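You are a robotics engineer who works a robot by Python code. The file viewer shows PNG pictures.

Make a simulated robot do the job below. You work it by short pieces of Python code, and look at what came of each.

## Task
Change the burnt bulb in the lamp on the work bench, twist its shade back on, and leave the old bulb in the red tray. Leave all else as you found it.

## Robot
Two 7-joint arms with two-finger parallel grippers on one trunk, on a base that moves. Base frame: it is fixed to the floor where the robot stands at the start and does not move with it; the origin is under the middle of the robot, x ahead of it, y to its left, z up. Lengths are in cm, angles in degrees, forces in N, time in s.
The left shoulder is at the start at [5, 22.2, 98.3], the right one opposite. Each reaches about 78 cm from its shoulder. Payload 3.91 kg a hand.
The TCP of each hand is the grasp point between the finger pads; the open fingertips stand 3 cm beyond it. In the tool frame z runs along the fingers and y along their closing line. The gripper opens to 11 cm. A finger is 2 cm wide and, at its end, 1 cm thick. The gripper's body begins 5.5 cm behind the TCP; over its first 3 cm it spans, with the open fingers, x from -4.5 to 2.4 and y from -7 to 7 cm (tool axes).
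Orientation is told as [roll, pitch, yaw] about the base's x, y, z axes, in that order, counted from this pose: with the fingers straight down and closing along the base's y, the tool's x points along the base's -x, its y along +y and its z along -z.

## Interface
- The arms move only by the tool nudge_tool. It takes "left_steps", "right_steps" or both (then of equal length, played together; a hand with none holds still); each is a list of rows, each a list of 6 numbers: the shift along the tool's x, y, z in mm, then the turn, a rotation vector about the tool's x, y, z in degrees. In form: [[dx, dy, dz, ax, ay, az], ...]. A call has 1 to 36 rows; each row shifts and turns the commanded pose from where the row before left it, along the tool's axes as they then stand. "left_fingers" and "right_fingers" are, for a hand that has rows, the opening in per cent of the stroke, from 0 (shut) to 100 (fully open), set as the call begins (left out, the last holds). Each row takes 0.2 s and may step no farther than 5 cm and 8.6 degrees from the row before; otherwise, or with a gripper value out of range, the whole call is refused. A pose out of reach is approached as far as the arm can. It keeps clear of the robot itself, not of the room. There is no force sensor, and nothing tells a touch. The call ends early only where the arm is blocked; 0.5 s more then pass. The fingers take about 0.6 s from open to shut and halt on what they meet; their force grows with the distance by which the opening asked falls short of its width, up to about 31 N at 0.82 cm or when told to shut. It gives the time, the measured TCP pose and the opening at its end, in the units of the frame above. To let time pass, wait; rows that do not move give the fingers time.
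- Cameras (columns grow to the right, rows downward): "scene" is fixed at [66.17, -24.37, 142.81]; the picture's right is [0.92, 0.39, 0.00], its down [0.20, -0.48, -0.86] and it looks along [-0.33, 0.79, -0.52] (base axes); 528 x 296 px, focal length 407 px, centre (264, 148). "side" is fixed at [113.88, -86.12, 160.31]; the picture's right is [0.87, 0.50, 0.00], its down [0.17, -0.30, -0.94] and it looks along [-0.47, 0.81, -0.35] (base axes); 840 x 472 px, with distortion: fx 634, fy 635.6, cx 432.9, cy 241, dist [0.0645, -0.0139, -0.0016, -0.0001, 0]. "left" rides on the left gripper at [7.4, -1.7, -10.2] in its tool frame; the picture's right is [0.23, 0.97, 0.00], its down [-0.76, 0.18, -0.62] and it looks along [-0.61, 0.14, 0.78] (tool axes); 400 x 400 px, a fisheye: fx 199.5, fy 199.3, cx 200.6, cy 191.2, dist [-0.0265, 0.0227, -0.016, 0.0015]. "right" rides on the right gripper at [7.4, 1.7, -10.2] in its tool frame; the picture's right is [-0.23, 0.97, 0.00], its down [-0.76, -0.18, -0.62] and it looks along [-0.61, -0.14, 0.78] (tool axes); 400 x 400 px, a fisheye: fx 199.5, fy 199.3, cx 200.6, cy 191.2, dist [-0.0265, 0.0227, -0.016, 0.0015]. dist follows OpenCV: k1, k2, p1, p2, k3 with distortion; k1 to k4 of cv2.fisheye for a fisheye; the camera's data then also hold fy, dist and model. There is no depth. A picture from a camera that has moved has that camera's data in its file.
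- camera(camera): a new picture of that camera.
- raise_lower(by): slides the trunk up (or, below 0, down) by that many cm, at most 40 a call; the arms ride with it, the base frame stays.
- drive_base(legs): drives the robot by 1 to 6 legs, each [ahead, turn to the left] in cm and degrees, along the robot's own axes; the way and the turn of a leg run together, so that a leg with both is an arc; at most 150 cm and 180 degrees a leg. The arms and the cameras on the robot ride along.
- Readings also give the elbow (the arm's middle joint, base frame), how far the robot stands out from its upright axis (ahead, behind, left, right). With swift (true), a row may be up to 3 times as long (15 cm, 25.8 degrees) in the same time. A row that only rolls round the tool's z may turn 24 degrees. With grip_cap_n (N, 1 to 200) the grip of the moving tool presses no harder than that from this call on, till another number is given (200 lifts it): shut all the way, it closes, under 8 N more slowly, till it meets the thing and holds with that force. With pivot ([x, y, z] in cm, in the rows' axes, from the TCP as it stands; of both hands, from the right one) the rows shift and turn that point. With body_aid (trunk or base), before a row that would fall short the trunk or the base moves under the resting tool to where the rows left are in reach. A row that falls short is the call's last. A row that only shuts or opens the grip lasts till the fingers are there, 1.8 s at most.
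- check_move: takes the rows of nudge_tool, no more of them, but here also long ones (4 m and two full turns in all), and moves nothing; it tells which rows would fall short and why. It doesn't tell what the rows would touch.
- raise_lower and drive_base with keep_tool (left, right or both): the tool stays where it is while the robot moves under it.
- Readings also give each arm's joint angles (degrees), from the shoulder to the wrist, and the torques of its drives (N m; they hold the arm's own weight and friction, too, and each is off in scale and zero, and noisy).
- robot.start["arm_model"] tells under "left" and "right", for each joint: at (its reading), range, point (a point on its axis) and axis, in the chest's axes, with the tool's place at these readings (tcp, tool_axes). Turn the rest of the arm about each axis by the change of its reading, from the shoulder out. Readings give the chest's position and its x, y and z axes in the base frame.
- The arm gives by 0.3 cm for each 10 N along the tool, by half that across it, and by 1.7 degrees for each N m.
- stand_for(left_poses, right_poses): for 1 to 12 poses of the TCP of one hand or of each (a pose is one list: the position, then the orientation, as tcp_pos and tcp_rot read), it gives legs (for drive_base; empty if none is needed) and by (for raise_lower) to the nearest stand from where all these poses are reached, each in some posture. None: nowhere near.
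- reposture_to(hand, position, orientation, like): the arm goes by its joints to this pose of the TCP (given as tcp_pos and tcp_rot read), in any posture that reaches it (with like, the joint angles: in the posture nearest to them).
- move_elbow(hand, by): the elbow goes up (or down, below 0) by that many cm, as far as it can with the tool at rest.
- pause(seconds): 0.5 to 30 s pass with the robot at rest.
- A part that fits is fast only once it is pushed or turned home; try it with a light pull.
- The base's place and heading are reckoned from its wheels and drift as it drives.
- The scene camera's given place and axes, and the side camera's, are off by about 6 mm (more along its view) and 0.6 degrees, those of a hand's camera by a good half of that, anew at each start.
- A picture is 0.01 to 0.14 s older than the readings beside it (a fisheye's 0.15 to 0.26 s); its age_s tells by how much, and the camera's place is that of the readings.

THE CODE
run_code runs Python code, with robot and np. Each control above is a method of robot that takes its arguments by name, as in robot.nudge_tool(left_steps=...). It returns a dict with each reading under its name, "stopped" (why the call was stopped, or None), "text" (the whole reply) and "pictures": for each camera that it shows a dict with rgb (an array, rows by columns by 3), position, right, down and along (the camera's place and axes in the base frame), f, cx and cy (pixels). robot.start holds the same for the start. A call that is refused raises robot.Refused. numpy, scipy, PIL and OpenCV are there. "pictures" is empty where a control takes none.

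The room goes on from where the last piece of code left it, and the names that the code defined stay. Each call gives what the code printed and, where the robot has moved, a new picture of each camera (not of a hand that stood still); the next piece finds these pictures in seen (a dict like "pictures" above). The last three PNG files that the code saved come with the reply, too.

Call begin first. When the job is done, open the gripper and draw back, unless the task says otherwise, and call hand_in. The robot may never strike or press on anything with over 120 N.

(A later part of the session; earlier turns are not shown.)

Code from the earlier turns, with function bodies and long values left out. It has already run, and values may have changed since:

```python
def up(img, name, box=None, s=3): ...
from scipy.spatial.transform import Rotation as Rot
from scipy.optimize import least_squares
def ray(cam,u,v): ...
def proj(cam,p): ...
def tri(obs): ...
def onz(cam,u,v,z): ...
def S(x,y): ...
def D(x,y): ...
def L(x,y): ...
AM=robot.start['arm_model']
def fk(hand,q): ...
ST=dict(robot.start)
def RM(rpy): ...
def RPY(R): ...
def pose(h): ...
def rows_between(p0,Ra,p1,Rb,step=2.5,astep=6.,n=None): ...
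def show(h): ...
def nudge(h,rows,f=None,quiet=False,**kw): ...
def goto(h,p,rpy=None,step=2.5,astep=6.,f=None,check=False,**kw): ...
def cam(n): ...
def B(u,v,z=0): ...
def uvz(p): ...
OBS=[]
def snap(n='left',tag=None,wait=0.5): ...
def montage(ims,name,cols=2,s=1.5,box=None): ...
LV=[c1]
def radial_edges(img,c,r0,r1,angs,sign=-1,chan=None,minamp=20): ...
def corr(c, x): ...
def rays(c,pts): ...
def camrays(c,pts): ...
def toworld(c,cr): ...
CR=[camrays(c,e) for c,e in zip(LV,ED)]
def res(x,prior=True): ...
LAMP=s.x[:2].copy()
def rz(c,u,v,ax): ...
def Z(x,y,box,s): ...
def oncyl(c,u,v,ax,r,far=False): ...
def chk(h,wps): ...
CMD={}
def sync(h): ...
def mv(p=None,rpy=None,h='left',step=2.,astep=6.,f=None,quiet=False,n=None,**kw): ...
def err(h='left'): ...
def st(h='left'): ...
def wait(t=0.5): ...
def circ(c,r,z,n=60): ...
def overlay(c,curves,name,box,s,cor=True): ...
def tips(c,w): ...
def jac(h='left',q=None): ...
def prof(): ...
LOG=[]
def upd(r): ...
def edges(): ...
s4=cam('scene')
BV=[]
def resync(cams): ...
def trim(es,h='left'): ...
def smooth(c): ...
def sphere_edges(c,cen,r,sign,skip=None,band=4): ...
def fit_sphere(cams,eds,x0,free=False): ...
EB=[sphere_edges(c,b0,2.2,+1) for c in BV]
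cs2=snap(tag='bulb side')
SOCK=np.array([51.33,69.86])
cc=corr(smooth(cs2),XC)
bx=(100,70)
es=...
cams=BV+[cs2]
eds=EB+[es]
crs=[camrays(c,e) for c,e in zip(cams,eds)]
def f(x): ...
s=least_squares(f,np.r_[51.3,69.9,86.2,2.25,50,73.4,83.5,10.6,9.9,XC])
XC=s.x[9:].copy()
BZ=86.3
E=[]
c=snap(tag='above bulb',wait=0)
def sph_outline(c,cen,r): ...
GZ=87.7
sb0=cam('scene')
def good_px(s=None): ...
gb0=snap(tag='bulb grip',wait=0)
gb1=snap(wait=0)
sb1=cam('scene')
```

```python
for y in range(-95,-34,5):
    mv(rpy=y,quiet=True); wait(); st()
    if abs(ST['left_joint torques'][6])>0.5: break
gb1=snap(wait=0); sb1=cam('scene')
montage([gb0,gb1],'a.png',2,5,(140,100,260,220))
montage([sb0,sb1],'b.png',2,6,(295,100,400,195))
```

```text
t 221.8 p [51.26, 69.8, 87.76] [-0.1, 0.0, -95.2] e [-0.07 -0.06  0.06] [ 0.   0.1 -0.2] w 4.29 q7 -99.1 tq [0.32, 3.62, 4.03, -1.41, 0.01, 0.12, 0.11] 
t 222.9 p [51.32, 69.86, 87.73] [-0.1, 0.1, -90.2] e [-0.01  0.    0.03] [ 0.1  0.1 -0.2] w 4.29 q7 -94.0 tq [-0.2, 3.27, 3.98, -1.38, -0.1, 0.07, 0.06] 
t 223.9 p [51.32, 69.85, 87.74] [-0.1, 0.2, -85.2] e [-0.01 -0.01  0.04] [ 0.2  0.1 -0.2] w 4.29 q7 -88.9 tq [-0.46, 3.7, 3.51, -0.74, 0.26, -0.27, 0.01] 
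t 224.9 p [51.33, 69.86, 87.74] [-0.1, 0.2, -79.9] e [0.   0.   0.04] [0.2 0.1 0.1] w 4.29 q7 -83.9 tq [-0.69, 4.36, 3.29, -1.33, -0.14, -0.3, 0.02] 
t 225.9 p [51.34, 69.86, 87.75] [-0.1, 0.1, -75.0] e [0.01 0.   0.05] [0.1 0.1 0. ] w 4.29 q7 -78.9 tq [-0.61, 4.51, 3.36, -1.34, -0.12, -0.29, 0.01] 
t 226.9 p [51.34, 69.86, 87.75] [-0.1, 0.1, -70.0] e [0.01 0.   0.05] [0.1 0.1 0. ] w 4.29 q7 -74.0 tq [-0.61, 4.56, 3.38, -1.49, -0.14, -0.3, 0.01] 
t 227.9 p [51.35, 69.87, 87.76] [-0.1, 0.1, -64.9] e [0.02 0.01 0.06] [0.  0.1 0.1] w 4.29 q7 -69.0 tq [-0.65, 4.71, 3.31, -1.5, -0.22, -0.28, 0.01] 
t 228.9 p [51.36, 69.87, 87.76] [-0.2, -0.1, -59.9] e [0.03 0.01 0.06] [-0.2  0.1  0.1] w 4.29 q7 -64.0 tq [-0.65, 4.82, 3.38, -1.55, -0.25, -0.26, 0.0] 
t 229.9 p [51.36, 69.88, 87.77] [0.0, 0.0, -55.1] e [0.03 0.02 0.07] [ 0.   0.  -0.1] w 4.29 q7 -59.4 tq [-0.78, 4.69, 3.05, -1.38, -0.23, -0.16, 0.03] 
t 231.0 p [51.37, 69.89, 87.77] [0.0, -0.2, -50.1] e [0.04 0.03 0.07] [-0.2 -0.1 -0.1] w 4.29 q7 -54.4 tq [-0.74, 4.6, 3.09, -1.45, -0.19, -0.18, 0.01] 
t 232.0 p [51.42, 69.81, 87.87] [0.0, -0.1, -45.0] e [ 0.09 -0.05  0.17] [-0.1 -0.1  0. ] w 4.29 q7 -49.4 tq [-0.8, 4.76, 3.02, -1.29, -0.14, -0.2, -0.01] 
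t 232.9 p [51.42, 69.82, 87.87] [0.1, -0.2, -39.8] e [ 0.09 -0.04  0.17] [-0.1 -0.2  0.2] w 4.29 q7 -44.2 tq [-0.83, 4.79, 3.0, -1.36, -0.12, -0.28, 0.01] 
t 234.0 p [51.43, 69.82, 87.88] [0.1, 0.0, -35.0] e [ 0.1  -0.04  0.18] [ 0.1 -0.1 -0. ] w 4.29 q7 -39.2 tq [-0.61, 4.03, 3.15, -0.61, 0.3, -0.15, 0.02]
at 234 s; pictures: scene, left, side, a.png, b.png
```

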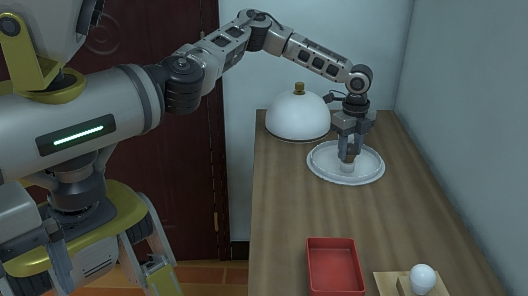

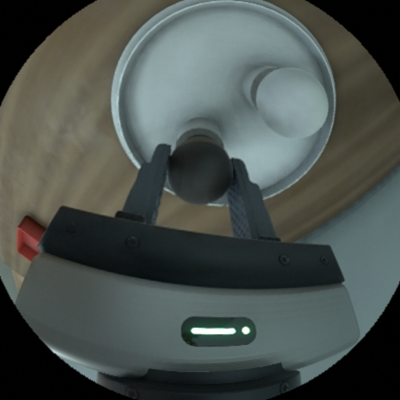

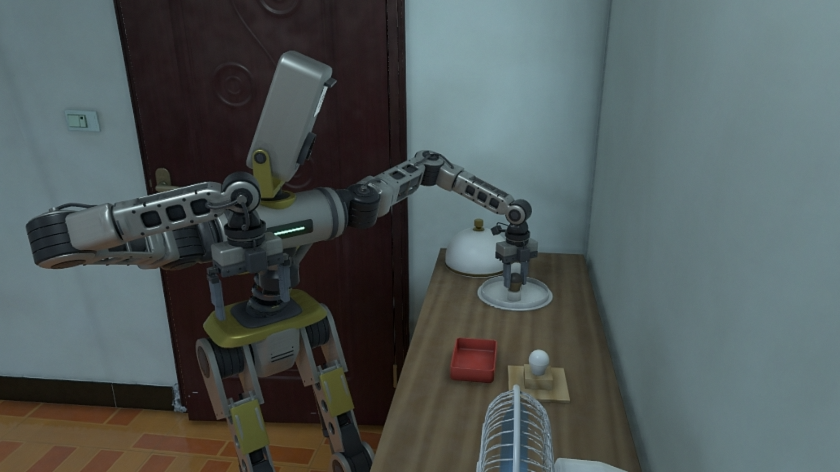

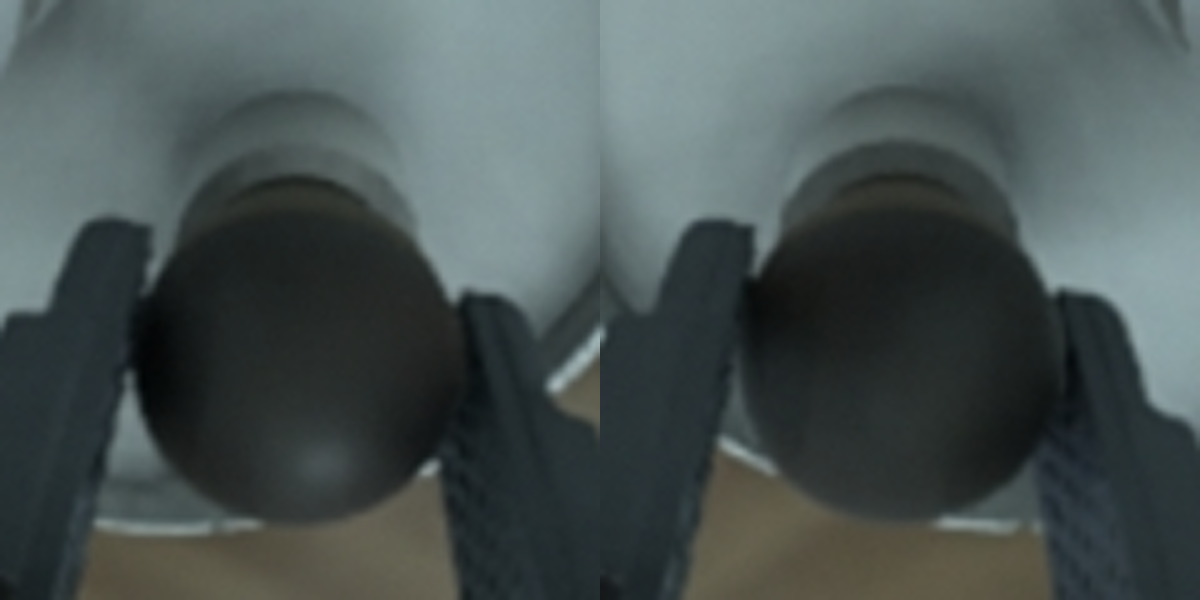

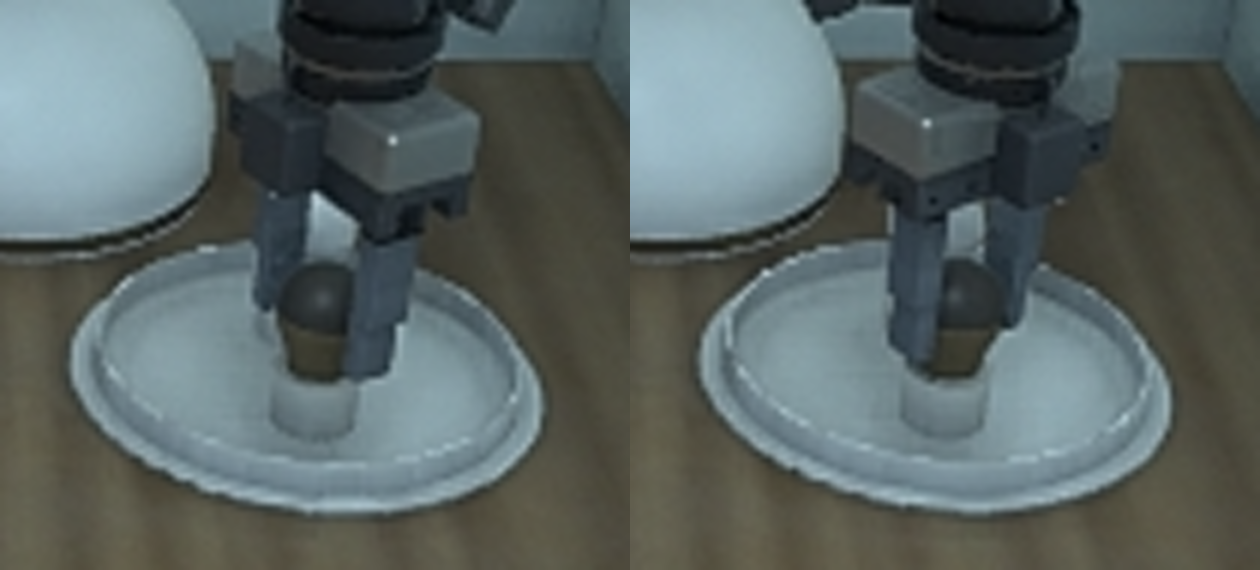

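```python
PB=0.363/360
TURN=95  # degrees turned so far
for y in range(-25,166,10):
    TURN+=10
    mv([*SOCK,GZ+PB*(TURN-95)],y,quiet=True); wait(); print(TURN,end=' '); st()
    if abs(ST['left_joint torques'][6])>0.3: break
gb1=snap(wait=0); sb1=cam('scene')
montage([gb0,gb1],'a.png',2,5,(140,100,260,220))
montage([sb0,sb1],'b.png',2,6,(295,100,400,195))
```

```text
105 t 235.3 p [51.38, 69.79, 87.89] [0.1, -0.1, -25.0] e [ 0.05 -0.07  0.18] [ 0.  -0.1  0. ] w 4.29 q7 -29.4 tq [-0.32, 4.53, 3.46, -0.93, 0.21, -0.23, 0.0] 
115 t 236.6 p [51.38, 69.81, 87.89] [0.1, -0.1, -15.0] e [ 0.05 -0.05  0.17] [ 0.1 -0.1  0. ] w 4.29 q7 -19.2 tq [-0.72, 4.3, 3.06, -0.25, 0.5, -0.26, 0.03] 
125 t 237.8 p [51.38, 69.83, 87.9] [0.1, -0.3, -5.2] e [ 0.05 -0.03  0.17] [ 0.1 -0.3 -0.2] w 4.29 q7 -9.5 tq [-0.53, 4.45, 3.06, -0.52, 0.35, -0.19, 0.05] 
135 t 239.1 p [51.37, 69.85, 87.91] [0.1, -0.3, 5.1] e [ 0.04 -0.01  0.17] [ 0.1 -0.3  0.1] w 4.29 q7 0.7 tq [-0.31, 4.71, 3.38, -0.62, 0.41, -0.24, 0.02] 
145 t 240.3 p [51.4, 70.0, 87.87] [0.1, -0.2, 15.1] e [0.07 0.14 0.12] [ 0.1 -0.2  0.1] w 4.29 q7 10.6 tq [-0.46, 4.94, 3.21, -0.65, 0.39, -0.35, 0.01] 
155 t 241.5 p [51.37, 70.01, 87.88] [0.1, -0.4, 25.1] e [0.04 0.15 0.12] [ 0.3 -0.3  0.1] w 4.29 q7 20.8 tq [-0.36, 4.57, 3.34, -0.56, 0.44, -0.3, 0.05] 
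165 t 242.7 p [51.35, 70.01, 87.89] [0.2, -0.3, 35.2] e [0.02 0.15 0.12] [ 0.3 -0.1  0.2] w 4.29 q7 30.9 tq [-0.01, 4.16, 3.54, -0.03, 0.83, -0.2, 0.01] 
175 t 243.9 p [51.26, 70.02, 87.73] [0.3, -0.1, 45.2] e [-0.07  0.16 -0.05] [0.3 0.1 0.2] w 4.29 q7 40.8 tq [-0.21, 4.21, 3.45, -0.25, 0.71, -0.29, 0.02] 
185 t 245.1 p [51.24, 70.02, 87.74] [0.2, -0.4, 55.3] e [-0.09  0.16 -0.05] [ 0.4 -0.1  0.3] w 4.29 q7 51.0 tq [0.27, 4.27, 3.84, -0.36, 0.62, 0.05, 0.02] 
195 t 246.3 p [51.22, 70.03, 87.75] [0.2, -0.2, 65.3] e [-0.11  0.17 -0.05] [0.3 0.1 0.3] w 4.29 q7 60.8 tq [0.41, 4.29, 3.89, -0.39, 0.71, 0.07, 0.01] 
205 t 247.5 p [51.14, 70.07, 87.84] [0.2, -0.3, 75.2] e [-0.19  0.21  0.03] [0.3 0.1 0.2] w 4.29 q7 70.5 tq [0.49, 4.34, 4.01, -0.36, 0.72, 0.11, 0.03] 
215 t 248.7 p [51.11, 70.07, 87.85] [0.1, -0.4, 85.1] e [-0.22  0.21  0.03] [0.4 0.1 0.1] w 4.29 q7 80.5 tq [0.53, 4.89, 4.15, -0.72, 0.61, 0.04, 0.02] 
225 t 249.9 p [51.1, 70.03, 87.87] [0.3, -0.3, 95.1] e [-0.23  0.17  0.04] [0.3 0.3 0.1] w 4.29 q7 90.5 tq [0.98, 4.45, 4.73, -0.9, 0.59, 0.28, -0.06] 
235 t 251.1 p [51.24, 69.83, 87.83] [0.2, -0.1, 104.8] e [-0.09 -0.03 -0.01] [ 0.   0.2 -0.2] w 4.29 q7 100.2 tq [0.98, 6.5, 4.07, -2.1, -0.13, -0.03, -0.01] 
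245 t 252.4 p [51.24, 69.88, 87.85] [0.2, -0.2, 115.2] e [-0.09  0.02 -0.  ] [0.1 0.3 0.2] w 4.29 q7 110.1 tq [0.75, 7.02, 4.06, -2.8, -0.65, 0.06, -0.03] 
255 t 253.6 p [51.21, 69.88, 87.86] [0.1, -0.2, 125.0] e [-0.12  0.02 -0.  ] [0.1 0.2 0. ] w 4.29 q7 119.9 tq [0.92, 6.48, 4.44, -2.39, -0.23, 0.21, -0.03] 
265 t 255.0 p [51.34, 69.89, 87.95] [0.0, -0.1, 135.2] e [0.01 0.03 0.08] [0.1 0.1 0.2] w 4.29 q7 129.9 tq [1.01, 6.5, 4.38, -2.36, -0.22, 0.17, -0.09] 
275 t 256.2 p [51.35, 69.88, 87.96] [0.2, 0.0, 145.0] e [0.02 0.02 0.08] [-0.2  0.1 -0. ] w 4.29 q7 139.9 tq [0.68, 6.44, 4.37, -2.29, -0.09, 0.19, -0.01] 
285 t 257.5 p [51.34, 69.86, 87.97] [0.1, -0.1, 155.3] e [0.01 0.   0.08] [-0.   0.1  0.3] w 4.29 q7 150.0 tq [1.08, 6.53, 4.33, -2.68, -0.33, 0.19, -0.04] 
295 t 258.7 p [51.34, 69.84, 87.98] [0.2, -0.2, 164.9] e [ 0.01 -0.02  0.08] [-0.1  0.2 -0.1] w 4.29 q7 159.6 tq [1.18, 6.71, 4.45, -2.61, -0.23, 0.25, -0.03]
at 259 s; pictures: scene, left, side, a.png, b.png
```

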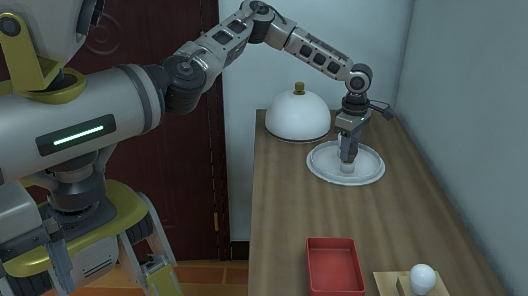

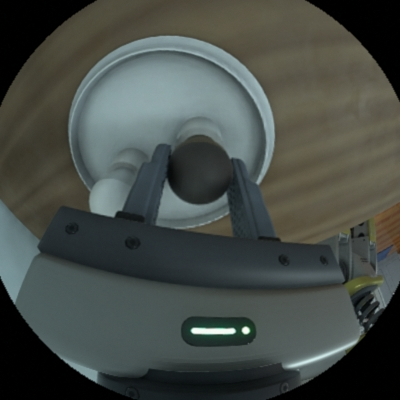

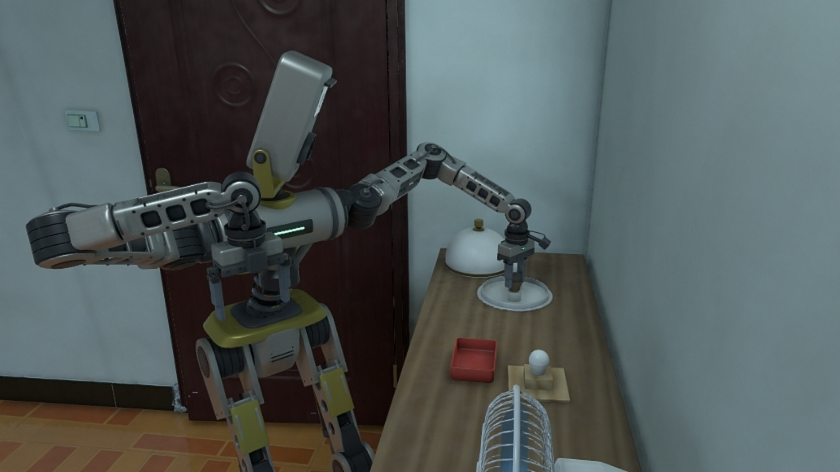

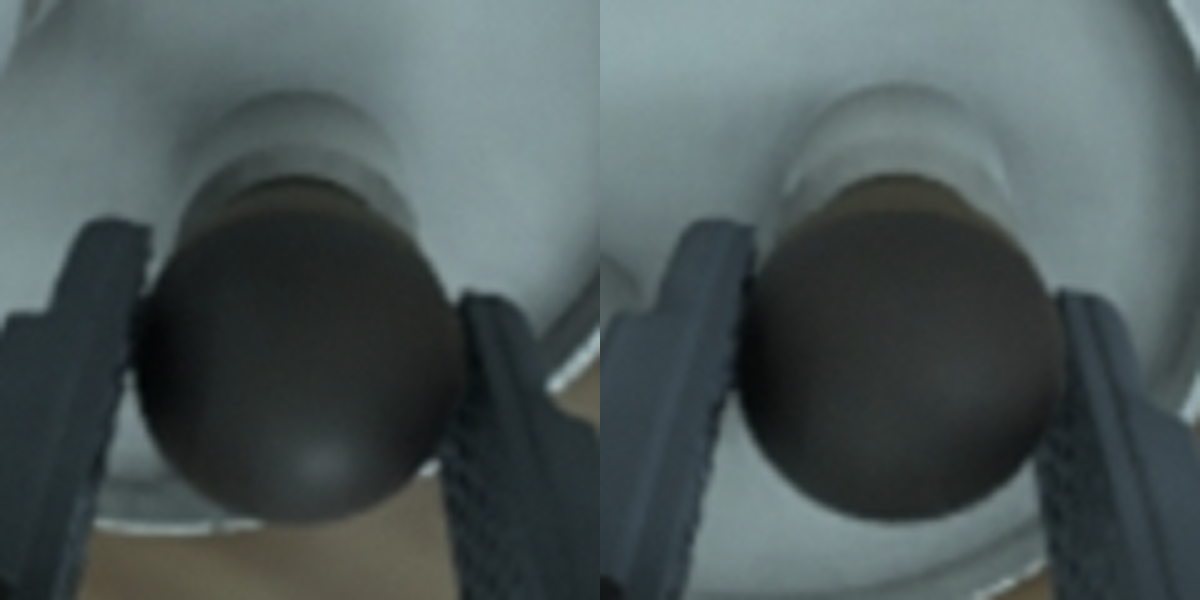

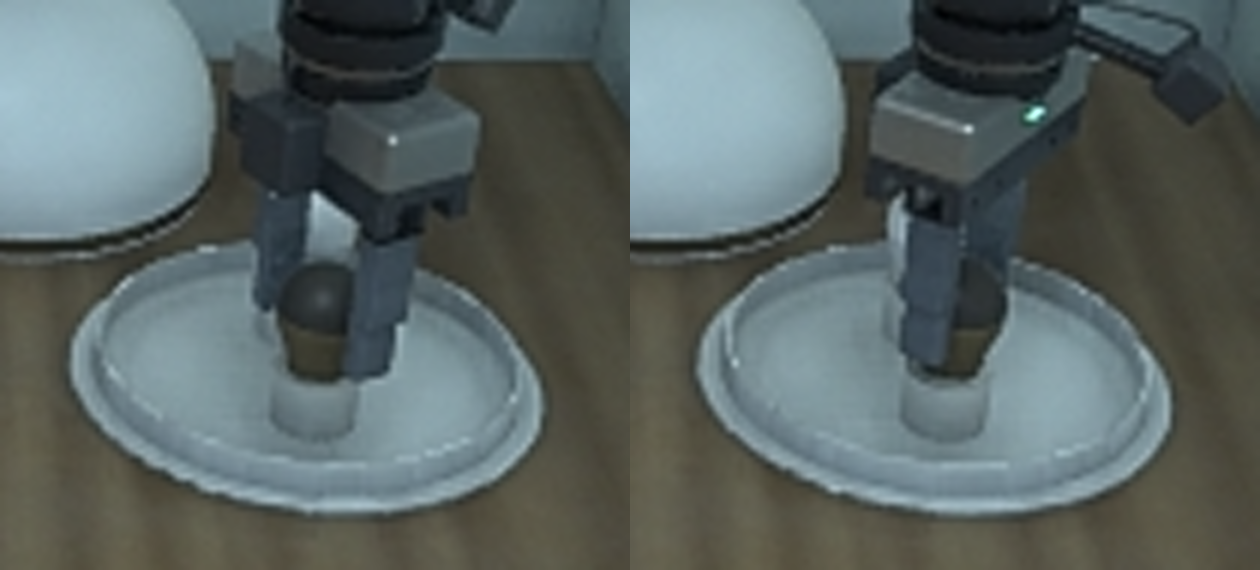

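```python
def plate(s=None):
    s=s or cam('scene'); v=s['rgb'][176:192,346:356,2].astype(float).mean(1)
    j=np.where(v>100)[0][-1]; a=176+j+(v[j]-100)/(v[j]-v[j+1])
    h=s['rgb'][157:161,300:315,2].astype(float).mean(0); i=np.where(h>100)[0][0]; b=300+i-(h[i]-100)/(h[i]-h[i-1])
    h=s['rgb'][165:169,378:392,2].astype(float).mean(0); i=np.where(h>100)[0][-1]; c=378+i+(h[i]-100)/(h[i]-h[i+1])
    return np.array([a,b,c])
print(plate(s4),plate(sb0),plate())
z0=CMD['left'][0][2]
for dz in (0.1,0.2,0.3):
    mv([*SOCK,z0+dz],quiet=True); wait(); st(); print(plate())
```

```text
[185.26 306.34 384.96] [185.3  306.25 384.97] [185.51 306.01 384.71]
t 259.5 p [51.28, 69.84, 88.04] [0.3, -0.2, 164.9] e [-0.05 -0.02  0.04] [-0.2  0.3 -0.1] w 4.29 q7 159.6 tq [1.42, 6.9, 4.68, -2.53, -0.16, 0.14, -0.05] 
[185.26 306.12 384.76]
t 260.4 p [51.31, 69.97, 88.09] [0.4, 0.0, 165.0] e [-0.02  0.11 -0.01] [-0.4  0.1  0. ] w 4.29 q7 159.4 tq [1.27, 6.99, 4.96, -2.4, -0.25, 0.19, -0.05] 
[184.74 306.21 384.97]
t 261.4 p [51.36, 69.84, 88.19] [0.4, 0.0, 165.0] e [ 0.03 -0.02 -0.01] [-0.4  0.1  0. ] w 4.29 q7 159.3 tq [1.33, 7.42, 4.89, -2.44, -0.31, 0.14, -0.04] 
[183.94 306.34 385.53]
at 261 s; pictures: scene, side
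```

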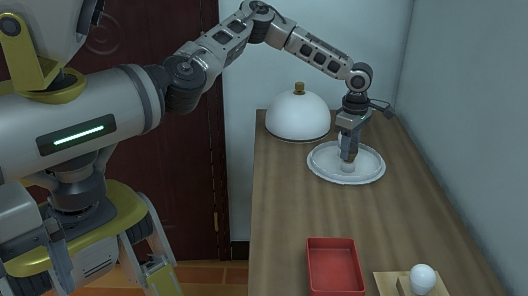

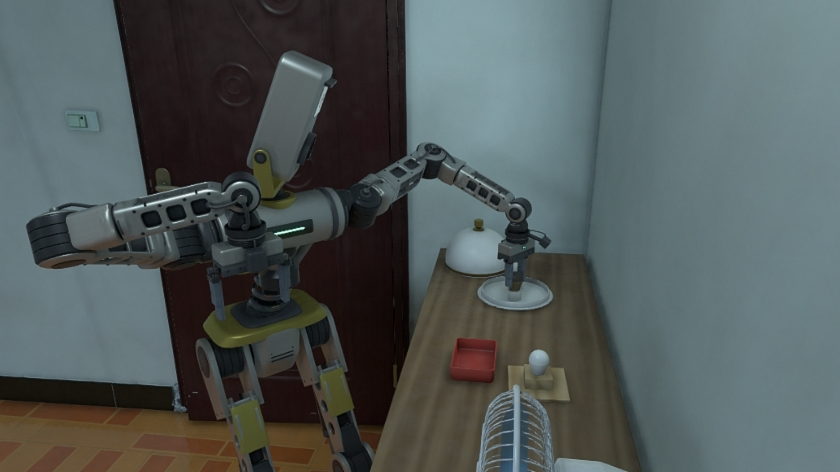

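```python
for dz in (0.15,0.0):
    mv([*SOCK,z0+dz],quiet=True); wait(); st(); print(plate())
def rewind(y_to,y_from):
    n=int(np.ceil(abs(y_to-y_from)/20)); rows=[[0,0,0,0,0,-(y_to-y_from)/n]]*n
    nudge('left',rows,quiet=True); CMD['left'][1]=CMD['left'][1]@Rot.from_rotvec([0,0,-np.radians(y_to-y_from)]).as_matrix()
def locate(z,r=2.23,sign=1,guess=None,c=None,skip=None,band=4,ret=False):
    c=c or snap(); g=np.r_[SOCK if guess is None else guess,z]
    e=sphere_edges(c,g,r,sign,skip,band); cr=camrays(c,e); cc=corr(smooth(c),XC); d=toworld(cc,cr)
    s=least_squares(lambda x:np.linalg.norm(np.cross(d,cc['position']-x[:3]),axis=1)-r,g,loss='cauchy',f_scale=0.03)
    return s.x, c['R'].T@(s.x-c['tcp']), np.median(np.abs(s.fun))
mv(f=52,n=1); wait(); st()
print(locate(BZ+0.3))
for a,b in ((165,65),(65,-35),(-35,-135)):
    rewind(b,a); print(locate(BZ+0.3)); st()
print(ST['left_joint angles'],ST['left_elbow'],plate())
```

```text
t 262.6 p [51.25, 69.84, 88.0] [0.0, -0.2, 164.9] e [-0.08 -0.02 -0.05] [ 0.1  0.2 -0.1] w 4.29 q7 159.5 tq [0.72, 7.55, 4.32, -2.57, -0.22, 0.06, 0.02] 
[184.89 306.23 385.17]
t 263.5 p [51.31, 69.79, 88.02] [0.0, -0.3, 164.9] e [-0.02 -0.07  0.12] [ 0.1  0.3 -0.1] w 4.29 q7 159.7 tq [0.71, 7.71, 4.05, -2.87, -0.32, 0.04, -0.02] 
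[185.55 306.23 384.97]
t 264.1 p [51.22, 69.91, 88.13] [-0.3, 0.2, 164.9] e [-0.11  0.05  0.23] [ 0.2 -0.3 -0.1] w 5.7 q7 159.7 tq [0.94, 6.22, 3.77, -1.63, 0.06, 0.18, -0.04] 
t 264.6 p [51.23, 69.87, 88.12] [-0.3, 0.3, 164.9] e [-0.1   0.01  0.22] [ 0.2 -0.4 -0.1] w 5.7 q7 159.7 tq [0.51, 5.68, 3.85, -1.96, -0.05, 0.14, -0.02] 
(array([51.48, 69.74, 86.75]), array([0.26, 0.06, 1.36]), np.float64(0.010941321028699935))
(array([51.43, 69.75, 86.79]), array([ 0.05, -0.12,  1.27]), np.float64(0.011178645879838855))
t 267.1 p [51.34, 69.84, 88.06] [-0.1, -0.2, 65.1] e [ 0.01 -0.02  0.16] [ 0.1 -0.2  0.1] w 5.7 q7 60.6 tq [-0.18, 5.13, 4.0, -1.76, -0.02, 0.15, 0.03] 
(array([51.45, 69.83, 86.62]), array([-0.08,  0.02,  1.45]), np.float64(0.02171465026139785))
t 269.0 p [51.38, 69.86, 88.07] [-0.1, 0.2, -35.1] e [0.05 0.   0.17] [ 0.   0.2 -0.1] w 5.7 q7 -39.2 tq [-0.17, 4.17, 4.07, -1.32, -0.06, 0.13, 0.02] 
(array([51.55, 69.9 , 86.89]), array([0.22, 0.21, 1.33]), np.float64(0.020455215398339943))
t 270.9 p [51.25, 69.89, 88.22] [-0.2, 0.0, -135.1] e [-0.08  0.03  0.32] [ 0.1  0.1 -0.1] w 5.7 q7 -139.2 tq [0.01, 3.97, 4.07, -1.34, -0.08, 0.15, 0.03] 
[70.0, 114.5, -90.9, 89.4, 98.8, -71.1, -139.2] [24.07, 66.14, 116.1] [185.52 306.24 384.96]
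at 271 s; pictures: scene, left, side
```

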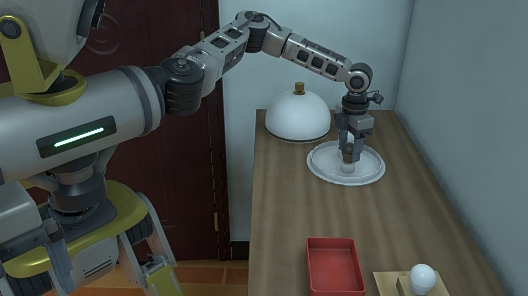

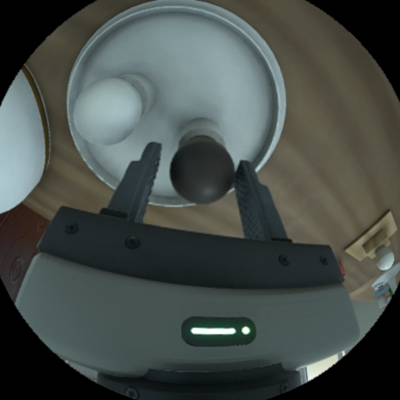

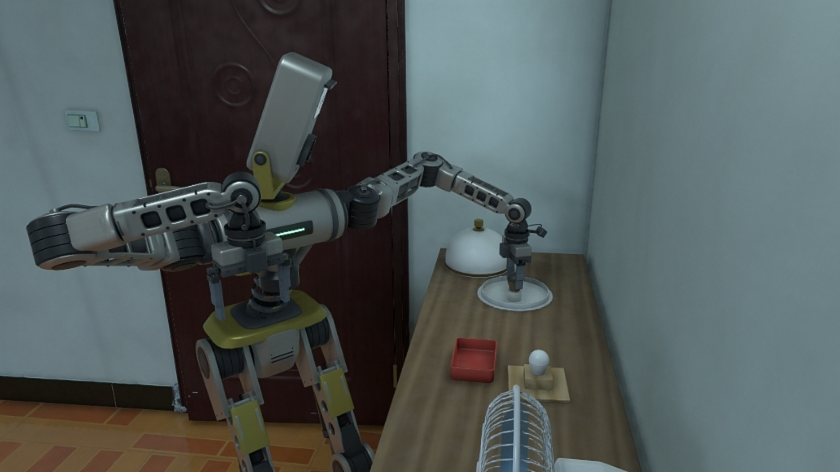

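```python
trim([[-0.03,0.01,0.22,0.1,-0.05,0]])
SOCK=np.array([51.45,69.81])
def kin(q):
    m=AM['left']; R=np.eye(3); t=np.zeros(3); pts=[];ax=[];Rs=[]
    for i in range(7):
        a=np.array(m['axis'][i]); a=a/np.linalg.norm(a); p=np.array(m['point'][i])
        pts.append(R@p+t); ax.append(R@a)
        Ri=Rot.from_rotvec(a*np.radians(q[i]-m['at'][i])).as_matrix()
        t=R@(p-Ri@p)+t; R=R@Ri; Rs.append(R)
    return np.array(pts)/100,np.array(ax),Rs,(R@np.array(m['tcp'])+t)/100
def reg(q):
    pts,ax,Rs,tcp=kin(q); Y=[]; g=np.array([0,0,9.81])
    for k in range(7):
        Y.append([ax[i]@np.cross(pts[k]-pts[i],g) if i<=k else 0 for i in range(7)])
        for j in range(3): Y.append([ax[i]@np.cross(Rs[k][:,j]*0.05,g) if i<=k else 0 for i in range(7)])
    return np.c_[np.array(Y).T,np.eye(7)*0.5]
FREE=[(165,209.4),(264.5,271)]
WT=1/np.array([.3,.3,.15,.15,.05,.04,.04])
def fitg():
    global GP
    L=[l for l in LOG if any(a<=l['time_s']<=b for a,b in FREE)]
    A=np.vstack([reg(l['left_joint angles'])*WT[:,None] for l in L]); b=np.concatenate([np.array(l['left_joint torques'])*WT for l in L])
    GP=np.linalg.solve(A.T@A+1.0*np.eye(A.shape[1]),A.T@b); print(len(L),((A@GP-b).reshape(-1,7)/WT).std(0))
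def force(l=None):
    l=l or ST; q=l['left_joint angles']; r=np.array(l['left_joint torques'])-reg(q)@GP
    pts,ax,Rs,tcp=kin(q); tcp=tcp+Rs[6]@np.array([0,0,-0.015]); Jv=np.cross(ax,tcp-pts)
    W=1/np.array([.3,.3,.15,.15,.15,.15])
    F=np.linalg.lstsq(Jv[:6]*W[:,None],r[:6]*W,rcond=None)[0]
    return np.array(ST['chest axes']).T@F, r[6]   # force the hand exerts, base axes
fitg()
for l in LOG:
    if 209<l['time_s']<265 and round(l['time_s']*10)%3==0: print(l['time_s'],l['left_tcp_rot'][2],force(l))
```

```text
41 [0.38 0.32 0.12 0.18 0.06 0.04 0.04]
212.1 -127.5 (array([-0.4 ,  3.86, -0.19]), np.float64(0.3204425593072353))
214.5 -118.3 (array([-0.01,  0.83,  0.37]), np.float64(0.2204379619470299))
215.4 -115.4 (array([-0.09,  0.64,  0.48]), np.float64(0.29044361376114913))
216.3 -112.6 (array([-0.22,  2.66,  0.31]), np.float64(0.3804802592078082))
217.8 -109.8 (array([-0.64,  1.62,  0.26]), np.float64(0.36043567216137645))
220.2 -100.2 (array([ 0.01,  0.53, -0.07]), np.float64(0.25048075815610177))
222.9 -90.2 (array([-0.08,  0.42, -0.3 ]), np.float64(0.0704428191488863))
224.4 -80.0 (array([-2.28,  0.37,  0.08]), np.float64(0.06051378849215429))
225.9 -75.0 (array([-2.44,  0.34,  0.27]), np.float64(0.020489252221474526))
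227.4 -65.0 (array([-1.91,  1.1 , -0.19]), np.float64(0.06048383405301318))
228.9 -59.9 (array([-2.25,  0.82,  0.25]), np.float64(0.010532942168159365))
231.0 -50.1 (array([-1.86,  0.63, -1.14]), np.float64(0.020485332809336856))
234.0 -35.0 (array([-1.97, -1.66, -1.17]), np.float64(0.030549271083915683))
236.1 -15.0 (array([-2.48, -2.69, -0.75]), np.float64(0.06055624743949033))
237.3 -5.3 (array([-1.29, -1.19, -2.81]), np.float64(0.09057725776510632))
239.1 5.1 (array([-2.24, -2.19,  0.12]), np.float64(0.03055890802506213))
240.3 15.1 (array([-2.71, -2.17,  0.07]), np.float64(0.02056235635204145))
241.5 25.1 (array([-2.51, -2.3 ,  0.2 ]), np.float64(0.06054453346825513))
242.7 35.2 (array([-2.12, -3.92,  0.33]), np.float64(0.02057576901870003))
243.9 45.2 (array([-2.11, -3.44, -0.03]), np.float64(0.03058181491127132))
245.1 55.3 (array([-0.73, -3.14, -0.02]), np.float64(0.030609859561790888))
246.3 65.3 (array([-0.52, -3.26, -0.05]), np.float64(0.020557493394919146))
247.5 75.2 (array([-0.28, -3.45,  0.07]), np.float64(0.040586433325162985))
248.7 85.1 (array([-0.47, -2.81,  0.97]), np.float64(0.03056261197243284))
249.9 95.1 (array([ 1.02, -2.51,  1.29]), np.float64(-0.04943416609365471))
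251.1 104.8 (array([-0.71,  0.76,  2.04]), np.float64(0.0005607266870702784))
255.0 135.2 (array([0.69, 1.02, 1.52]), np.float64(-0.07949403920281242))
256.2 145.0 (array([0.45, 0.88, 1.59]), np.float64(0.0005130914962197582))
259.5 164.9 (array([0.78, 0.92, 2.7 ]), np.float64(-0.03944559770430172))
260.4 165.0 (array([0.83, 0.68, 3.36]), np.float64(-0.03940689451338855))
264.6 164.9 (array([ 0.83,  0.14, -0.99]), np.float64(-0.009608975417084732))
at 271 s; pictures: none, as the robot has not moved
```

```python
GOOD=np.array([48.7,77.0])
for c in BV[1:]+[OBS[-1]]:
    e=sphere_edges(c,np.r_[GOOD,BZ],2.23,-1); 
    try: print(locate(BZ,sign=-1,guess=GOOD,c=c)[0::2])
    except Exception as ex: print(ex)
def favg(n=2):
    F=[];T=[]
    for i in range(n):
        wait(); a,b=force(); F.append(a);T.append(b)
    return np.mean(F,0),np.mean(T)
def screw(y0,y1,dy,pitch,Fz=-1.5,tmax=0.3,gain=0.5,count=0):
    y=y0
    while (y1-y)*np.sign(dy)>1e-6:
        d=dy if abs(dy)<=abs(y1-y) else y1-y; y+=d; count+=d
        p=CMD['left'][0].copy(); p[2]+=pitch*d
        p+=screw.corr
        mv(p,y,quiet=True); F,T=favg(1)
        screw.corr=np.clip(-gain*(F-np.array([0,0,Fz]))*np.array([.015,.015,.03]),-.06,.06)
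        print(round(count),'y',round(y),'p',ST['left_tcp_pos'],'yaw',ST['left_tcp_rot'][2],'cmd',CMD['left'][0],'F',F.round(1),'T %.2f'%T,'w',ST['left_gripper_width'],ST['stopped'] or '')
        if abs(T)>tmax or ST['stopped']: break
    return y,count
screw.corr=np.zeros(3)
mv([*SOCK,88.0],-135); wait(); print(locate(BZ+.3))
mv(f=0,n=1,grip_cap_n=12); print(favg()); st()
y,TURN=screw(-135,165,12,PB,count=TURN); print(plate())
```

```text
(array([48.74, 77.07, 86.57]), np.float64(0.03779017736851409))
(array([48.55, 77.54, 85.98]), np.float64(0.023296836927035658))
(array([48.65, 77.22, 86.07]), np.float64(0.03564262301083132))
(array([48.72, 77.75, 85.59]), np.float64(0.025690887609186808))
(array([48.7 , 76.97, 86.59]), np.float64(0.02490687621891441))
(array([48.78, 76.98, 85.21]), np.float64(0.02618189838780749))
(array([48.79, 76.88, 86.52]), np.float64(0.022877764567758252))
t 271.2 p [51.36, 69.87, 88.17] [-0.2, 0.0, -135.1] e [-0.09  0.06  0.17] [ 0.1  0.1 -0.1] w 5.7 q7 -139.1 tq [-0.34, 3.59, 3.95, -1.69, -0.14, 0.17, 0.03] 
(array([51.42, 69.88, 86.82]), array([0.05, 0.06, 1.35]), np.float64(0.017624110364105938))
t 273.4 p [51.38, 69.84, 88.17] [-0.1, 0.0, -135.1] e [-0.07  0.03  0.17] [ 0.1  0.1 -0.1] w 4.29 q7 -139.1 tq [0.05, 4.05, 4.06, -1.3, -0.21, 0.11, 0.02] 
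(array([-0.08,  0.47, -0.12]), np.float64(-0.009486076391235436))
t 274.4 p [51.38, 69.84, 88.17] [-0.1, 0.0, -135.1] e [-0.07  0.03  0.17] [ 0.1  0.1 -0.1] w 4.29 q7 -139.0 tq [0.09, 3.84, 4.0, -1.42, -0.12, 0.13, -0.03] 
307 y -123 p [51.38, 69.84, 88.19] yaw -123.1 cmd [51.45 69.81 88.01] F [-0.2 -0.3 -1.5] T 0.00 w 4.29 
319 y -111 p [51.38, 69.83, 88.2] yaw -110.8 cmd [51.45 69.81 88.02] F [-0.3 -0.2 -1.9] T 0.04 w 4.29 
331 y -99 p [51.38, 69.83, 88.21] yaw -99.1 cmd [51.45 69.81 88.04] F [-0.2 -0.4 -1.7] T 0.03 w 4.29 
343 y -87 p [51.38, 69.83, 88.22] yaw -86.7 cmd [51.45 69.82 88.06] F [-0.3 -0.2 -1.5] T 0.04 w 4.29 
355 y -75 p [51.41, 69.8, 88.13] yaw -74.7 cmd [51.46 69.82 88.07] F [-0.3 -0.2 -1.5] T 0.02 w 4.29 
367 y -63 p [51.41, 69.8, 88.15] yaw -62.8 cmd [51.46 69.82 88.08] F [-0.3 -0.2 -1.5] T 0.01 w 4.29 
379 y -51 p [51.41, 69.8, 88.16] yaw -50.9 cmd [51.46 69.82 88.09] F [-0.4 -0.5 -1.6] T 0.03 w 4.29 
391 y -39 p [51.41, 69.8, 88.17] yaw -38.8 cmd [51.46 69.83 88.11] F [-0.2 -0.4 -1.7] T 0.02 w 4.29 
403 y -27 p [51.41, 69.81, 88.18] yaw -27.2 cmd [51.47 69.83 88.12] F [ 0.1 -0.7 -1.6] T 0.03 w 4.29 
415 y -15 p [51.35, 69.91, 88.12] yaw -14.8 cmd [51.47 69.83 88.14] F [-0.3 -0.6 -1.9] T 0.03 w 4.29 
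427 y -3 p [51.35, 69.91, 88.14] yaw -2.9 cmd [51.47 69.84 88.16] F [ 0.2  0.1 -0.2] T 0.01 w 4.29 
439 y 9 p [51.35, 69.91, 88.15] yaw 9.1 cmd [51.47 69.84 88.15] F [-0.  -0.5 -1.5] T 0.04 w 4.29 
451 y 21 p [51.35, 69.91, 88.16] yaw 20.9 cmd [51.47 69.84 88.16] F [-0.2 -0.3 -2.1] T 0.04 w 4.29 
463 y 33 p [51.35, 69.91, 88.17] yaw 32.9 cmd [51.47 69.84 88.18] F [-0.2 -0.5 -1.6] T 0.04 w 4.29 
475 y 45 p [51.38, 69.87, 88.23] yaw 44.9 cmd [51.47 69.85 88.2 ] F [ 0.1 -0.7 -1.8] T 0.00 w 4.29 
487 y 57 p [51.38, 69.87, 88.24] yaw 57.0 cmd [51.47 69.85 88.21] F [-0.2 -0.6 -2. ] T 0.03 w 4.29 
499 y 69 p [51.38, 69.87, 88.26] yaw 69.1 cmd [51.47 69.86 88.23] F [ 0.2 -0.2 -0.4] T -0.02 w 4.29 
511 y 81 p [51.38, 69.87, 88.27] yaw 80.9 cmd [51.47 69.86 88.23] F [ 0.2  0.2 -0. ] T 0.00 w 4.29 
523 y 93 p [51.37, 69.87, 88.28] yaw 93.0 cmd [51.47 69.86 88.22] F [ 0.  -0.2 -1.8] T 0.02 w 4.29 
535 y 105 p [51.35, 69.74, 88.34] yaw 105.0 cmd [51.47 69.86 88.23] F [ 0.  -0.6 -1.7] T 0.02 w 4.29 
547 y 117 p [51.35, 69.74, 88.35] yaw 117.1 cmd [51.47 69.86 88.25] F [ 0.1 -0.1 -0.3] T -0.02 w 4.29 
559 y 129 p [51.35, 69.74, 88.37] yaw 129.0 cmd [51.47 69.86 88.24] F [0.3 0.2 0.1] T -0.03 w 4.29 
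571 y 141 p [51.35, 69.73, 88.38] yaw 141.2 cmd [51.46 69.86 88.23] F [ 0.2 -2.2 -1.8] T 0.02 w 4.29 
583 y 153 p [51.35, 69.73, 88.39] yaw 153.3 cmd [51.46 69.88 88.25] F [ 0.4  0.  -2.2] T 0.04 w 4.29 
595 y 165 p [51.35, 69.81, 88.41] yaw 165.0 cmd [51.46 69.88 88.27] F [ 0.2 -0.3 -2.1] T 0.02 w 4.29 
[185.52 306.18 384.86]
at 309 s; pictures: scene, left, side
```

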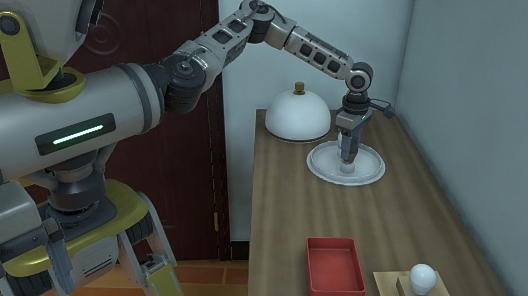

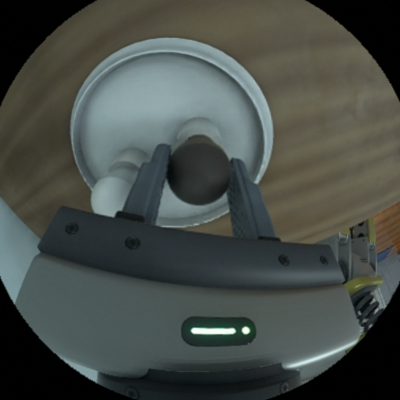

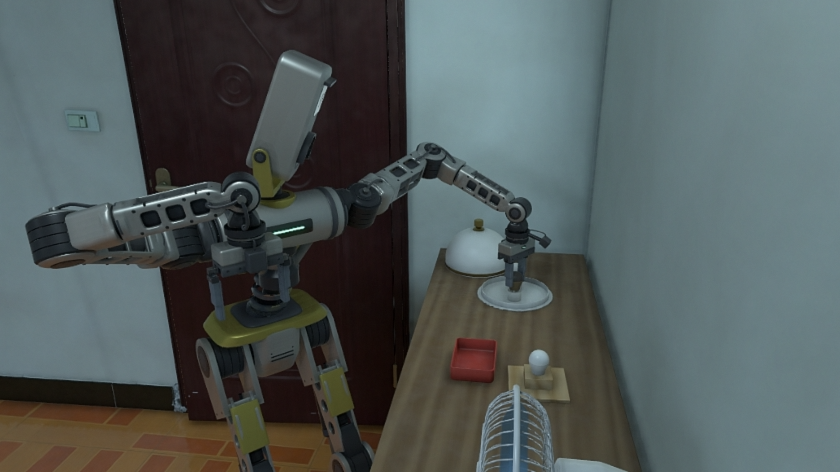

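```python
def regrip(y_from,y_to,openw=52,cap=12):
    mv(f=openw,n=1,quiet=True); t0=ST['time_s']; wait(); rewind(y_to,y_from); wait(); FREE.append((t0+0.3,ST['time_s']))
    st()
    mv(f=0,n=1,grip_cap_n=cap,quiet=True); print(favg()); st(); screw.corr=np.zeros(3)
regrip(165,-135)
y,TURN=screw(-135,165,12,PB,count=TURN); print(plate())
```

```text
t 313.9 p [51.52, 69.81, 88.32] [0.0, -0.1, -135.0] e [ 0.06 -0.07  0.05] [-0.1  0.1  0. ] w 5.69 q7 -139.0 tq [-0.01, 3.62, 4.18, -1.21, -0.06, 0.14, 0.03] 
(array([-0.27,  0.23,  0.13]), np.float64(-0.009539821455430558))
t 316.0 p [51.53, 69.8, 88.32] [-0.1, -0.1, -135.0] e [ 0.07 -0.08  0.05] [ 0.   0.1 -0. ] w 4.28 q7 -138.9 tq [0.23, 3.62, 4.04, -1.24, -0.11, 0.12, -0.02] 
607 y -123 p [51.53, 69.8, 88.33] yaw -122.9 cmd [51.46 69.88 88.28] F [-0.  0.  0.] T -0.02 w 4.28 
619 y -111 p [51.52, 69.8, 88.34] yaw -110.9 cmd [51.46 69.88 88.27] F [-0.1  0.1  0.1] T -0.03 w 4.28 
631 y -99 p [51.52, 69.81, 88.36] yaw -98.9 cmd [51.46 69.88 88.26] F [0.1 0.1 0.1] T -0.01 w 4.28 
643 y -87 p [51.51, 69.81, 88.37] yaw -86.8 cmd [51.46 69.88 88.25] F [0.  0.  0.1] T -0.01 w 4.28 
655 y -75 p [51.51, 69.8, 88.38] yaw -75.0 cmd [51.46 69.88 88.24] F [-0.4  0.1 -1.6] T 0.03 w 4.28 
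667 y -63 p [51.5, 69.8, 88.39] yaw -63.0 cmd [51.46 69.88 88.25] F [-0.3 -0.2 -1.6] T 0.03 w 4.28 
679 y -51 p [51.49, 69.8, 88.4] yaw -51.1 cmd [51.47 69.88 88.26] F [-0.3 -0.9 -1.9] T 0.03 w 4.28 
691 y -39 p [51.46, 69.84, 88.29] yaw -39.0 cmd [51.47 69.88 88.28] F [-0.4 -0.7 -1.8] T 0.04 w 4.28 
703 y -27 p [51.46, 69.84, 88.31] yaw -27.1 cmd [51.47 69.89 88.3 ] F [-0.  -0.4 -1.9] T 0.03 w 4.28 
715 y -15 p [51.46, 69.84, 88.32] yaw -14.9 cmd [51.47 69.89 88.32] F [-0.   0.  -0.1] T -0.02 w 4.28 
727 y -3 p [51.45, 69.83, 88.33] yaw -2.9 cmd [51.47 69.89 88.31] F [-0.  -0.5 -1.8] T 0.02 w 4.28 
739 y 9 p [51.43, 69.82, 88.34] yaw 9.1 cmd [51.47 69.9  88.33] F [ 0.1  0.3 -0.1] T -0.04 w 4.28 
751 y 21 p [51.49, 69.83, 88.34] yaw 20.9 cmd [51.47 69.89 88.32] F [ 0.3  0.3 -0.2] T -0.05 w 4.28 
763 y 33 p [51.48, 69.83, 88.34] yaw 33.0 cmd [51.47 69.89 88.31] F [0.1 0.2 0.2] T -0.05 w 4.28 
775 y 45 p [51.48, 69.82, 88.34] yaw 44.9 cmd [51.47 69.89 88.3 ] F [0.1 0.1 0.1] T -0.07 w 4.28 
787 y 57 p [51.47, 69.82, 88.34] yaw 56.8 cmd [51.47 69.89 88.29] F [0.2 0.3 0. ] T -0.06 w 4.28 
799 y 69 p [51.49, 69.8, 88.34] yaw 69.0 cmd [51.46 69.89 88.28] F [ 0.2 -0.2 -1.9] T -0.03 w 4.28 
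811 y 81 p [51.5, 69.84, 88.34] yaw 81.1 cmd [51.46 69.89 88.29] F [ 0.8  0.8 -2. ] T -0.02 w 4.28 
823 y 93 p [51.5, 69.82, 88.34] yaw 92.9 cmd [51.46 69.88 88.31] F [0.1 0.2 0. ] T -0.07 w 4.28 
835 y 105 p [51.45, 69.88, 88.43] yaw 105.0 cmd [51.46 69.88 88.3 ] F [0.  0.4 0.2] T -0.05 w 4.28 
847 y 117 p [51.44, 69.88, 88.43] yaw 116.8 cmd [51.46 69.88 88.29] F [ 0.5  0.5 -0.3] T -0.06 w 4.28 
859 y 129 p [51.45, 69.87, 88.43] yaw 128.8 cmd [51.45 69.87 88.28] F [ 0.3  0.2 -0.2] T -0.06 w 4.28 
871 y 141 p [51.46, 69.86, 88.43] yaw 140.7 cmd [51.45 69.87 88.28] F [ 0.1  0.2 -0.1] T -0.06 w 4.28 
883 y 153 p [51.44, 69.88, 88.43] yaw 153.1 cmd [51.45 69.87 88.27] F [ 0.5  0.5 -0.9] T -0.04 w 4.28 
895 y 165 p [51.45, 69.86, 88.43] yaw 165.0 cmd [51.45 69.87 88.27] F [ 0.4  0.2 -0.2] T -0.07 w 4.28 
[185.4  306.16 384.83]
at 350 s; pictures: scene, side
```

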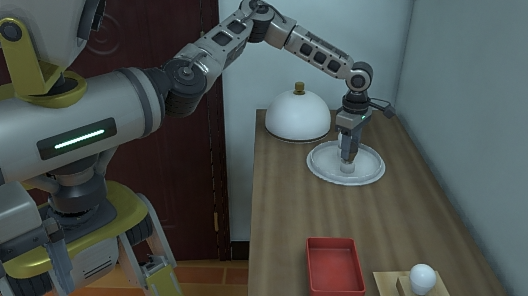

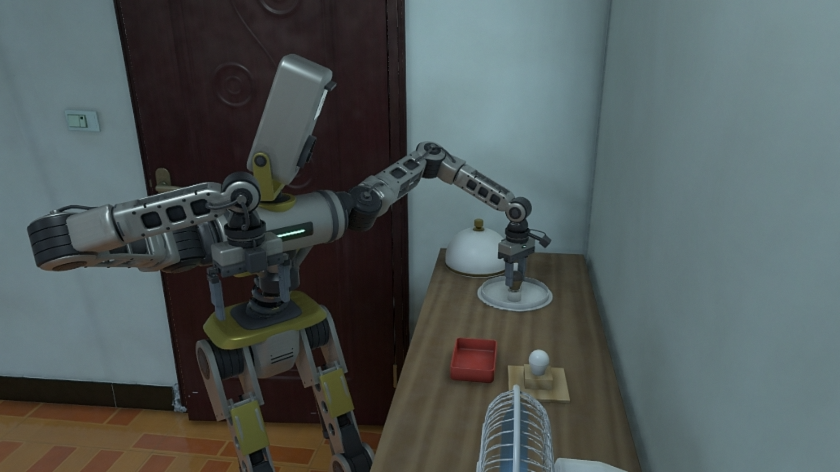

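```python
gtop=snap(tag='old bulb at thread top',wait=0); print(locate(87.0,c=gtop))
p=CMD['left'][0].copy(); ok=True
for dz in (0.15,0.3,0.6,1.2):
    mv(p+[0,0,dz],quiet=True); F,T=favg(1); pl=plate(); print(ST['left_tcp_pos'],F,pl)
    if pl[0]<184.6 or F[2]>2.5: ok=False; break
if ok:
    mv(p+[0,0,5],step=0.7); mv(p+[0,0,8],100,step=1); wait(); st()
    gh=snap(tag='old bulb lifted')
    up(cam('scene')['rgb'],'a.png',(300,90,400,195),8); up(gh['rgb'],'b.png',(100,40,300,240),5)
    up(cam('side')['rgb'],'c.png',(470,220,565,315),9)
```

```text
(array([51.46, 69.79, 87.21]), array([0.03, 0.07, 1.22]), np.float64(0.019673378109104078))
[51.41, 69.79, 88.55] [ 0.55  0.3  -0.48] [185.5  306.16 384.84]
[51.34, 69.81, 88.71] [ 0.6   0.37 -0.6 ] [185.5  306.16 384.83]
[51.42, 69.76, 88.98] [ 0.54  0.28 -0.33] [185.41 306.15 384.83]
[51.31, 69.83, 89.61] [ 0.35  0.21 -0.02] [185.5  306.15 384.83]
t 355.5 p [51.38, 69.85, 93.34] [-0.1, 0.1, 164.9] e [-0.07 -0.02  0.07] [ 0.1 -0.1 -0.1] w 4.28 q7 158.8 tq [-0.1, 6.74, 3.97, -2.34, 0.07, 0.1, -0.09] 
t 358.1 p [51.47, 69.91, 96.46] [-0.1, 0.0, 100.1] e [0.02 0.04 0.19] [ 0.  -0.1  0.1] w 4.28 q7 94.6 tq [0.01, 5.81, 4.25, -1.88, -0.08, 0.15, 0.02] 
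t 358.6 p [51.47, 69.91, 96.45] [0.0, 0.0, 100.2] e [0.02 0.04 0.18] [0.  0.  0.2] w 4.28 q7 94.8 tq [-0.24, 5.6, 4.2, -2.06, -0.01, 0.16, 0.03]
at 359 s; pictures: scene, left, side, a.png, b.png, c.png
```

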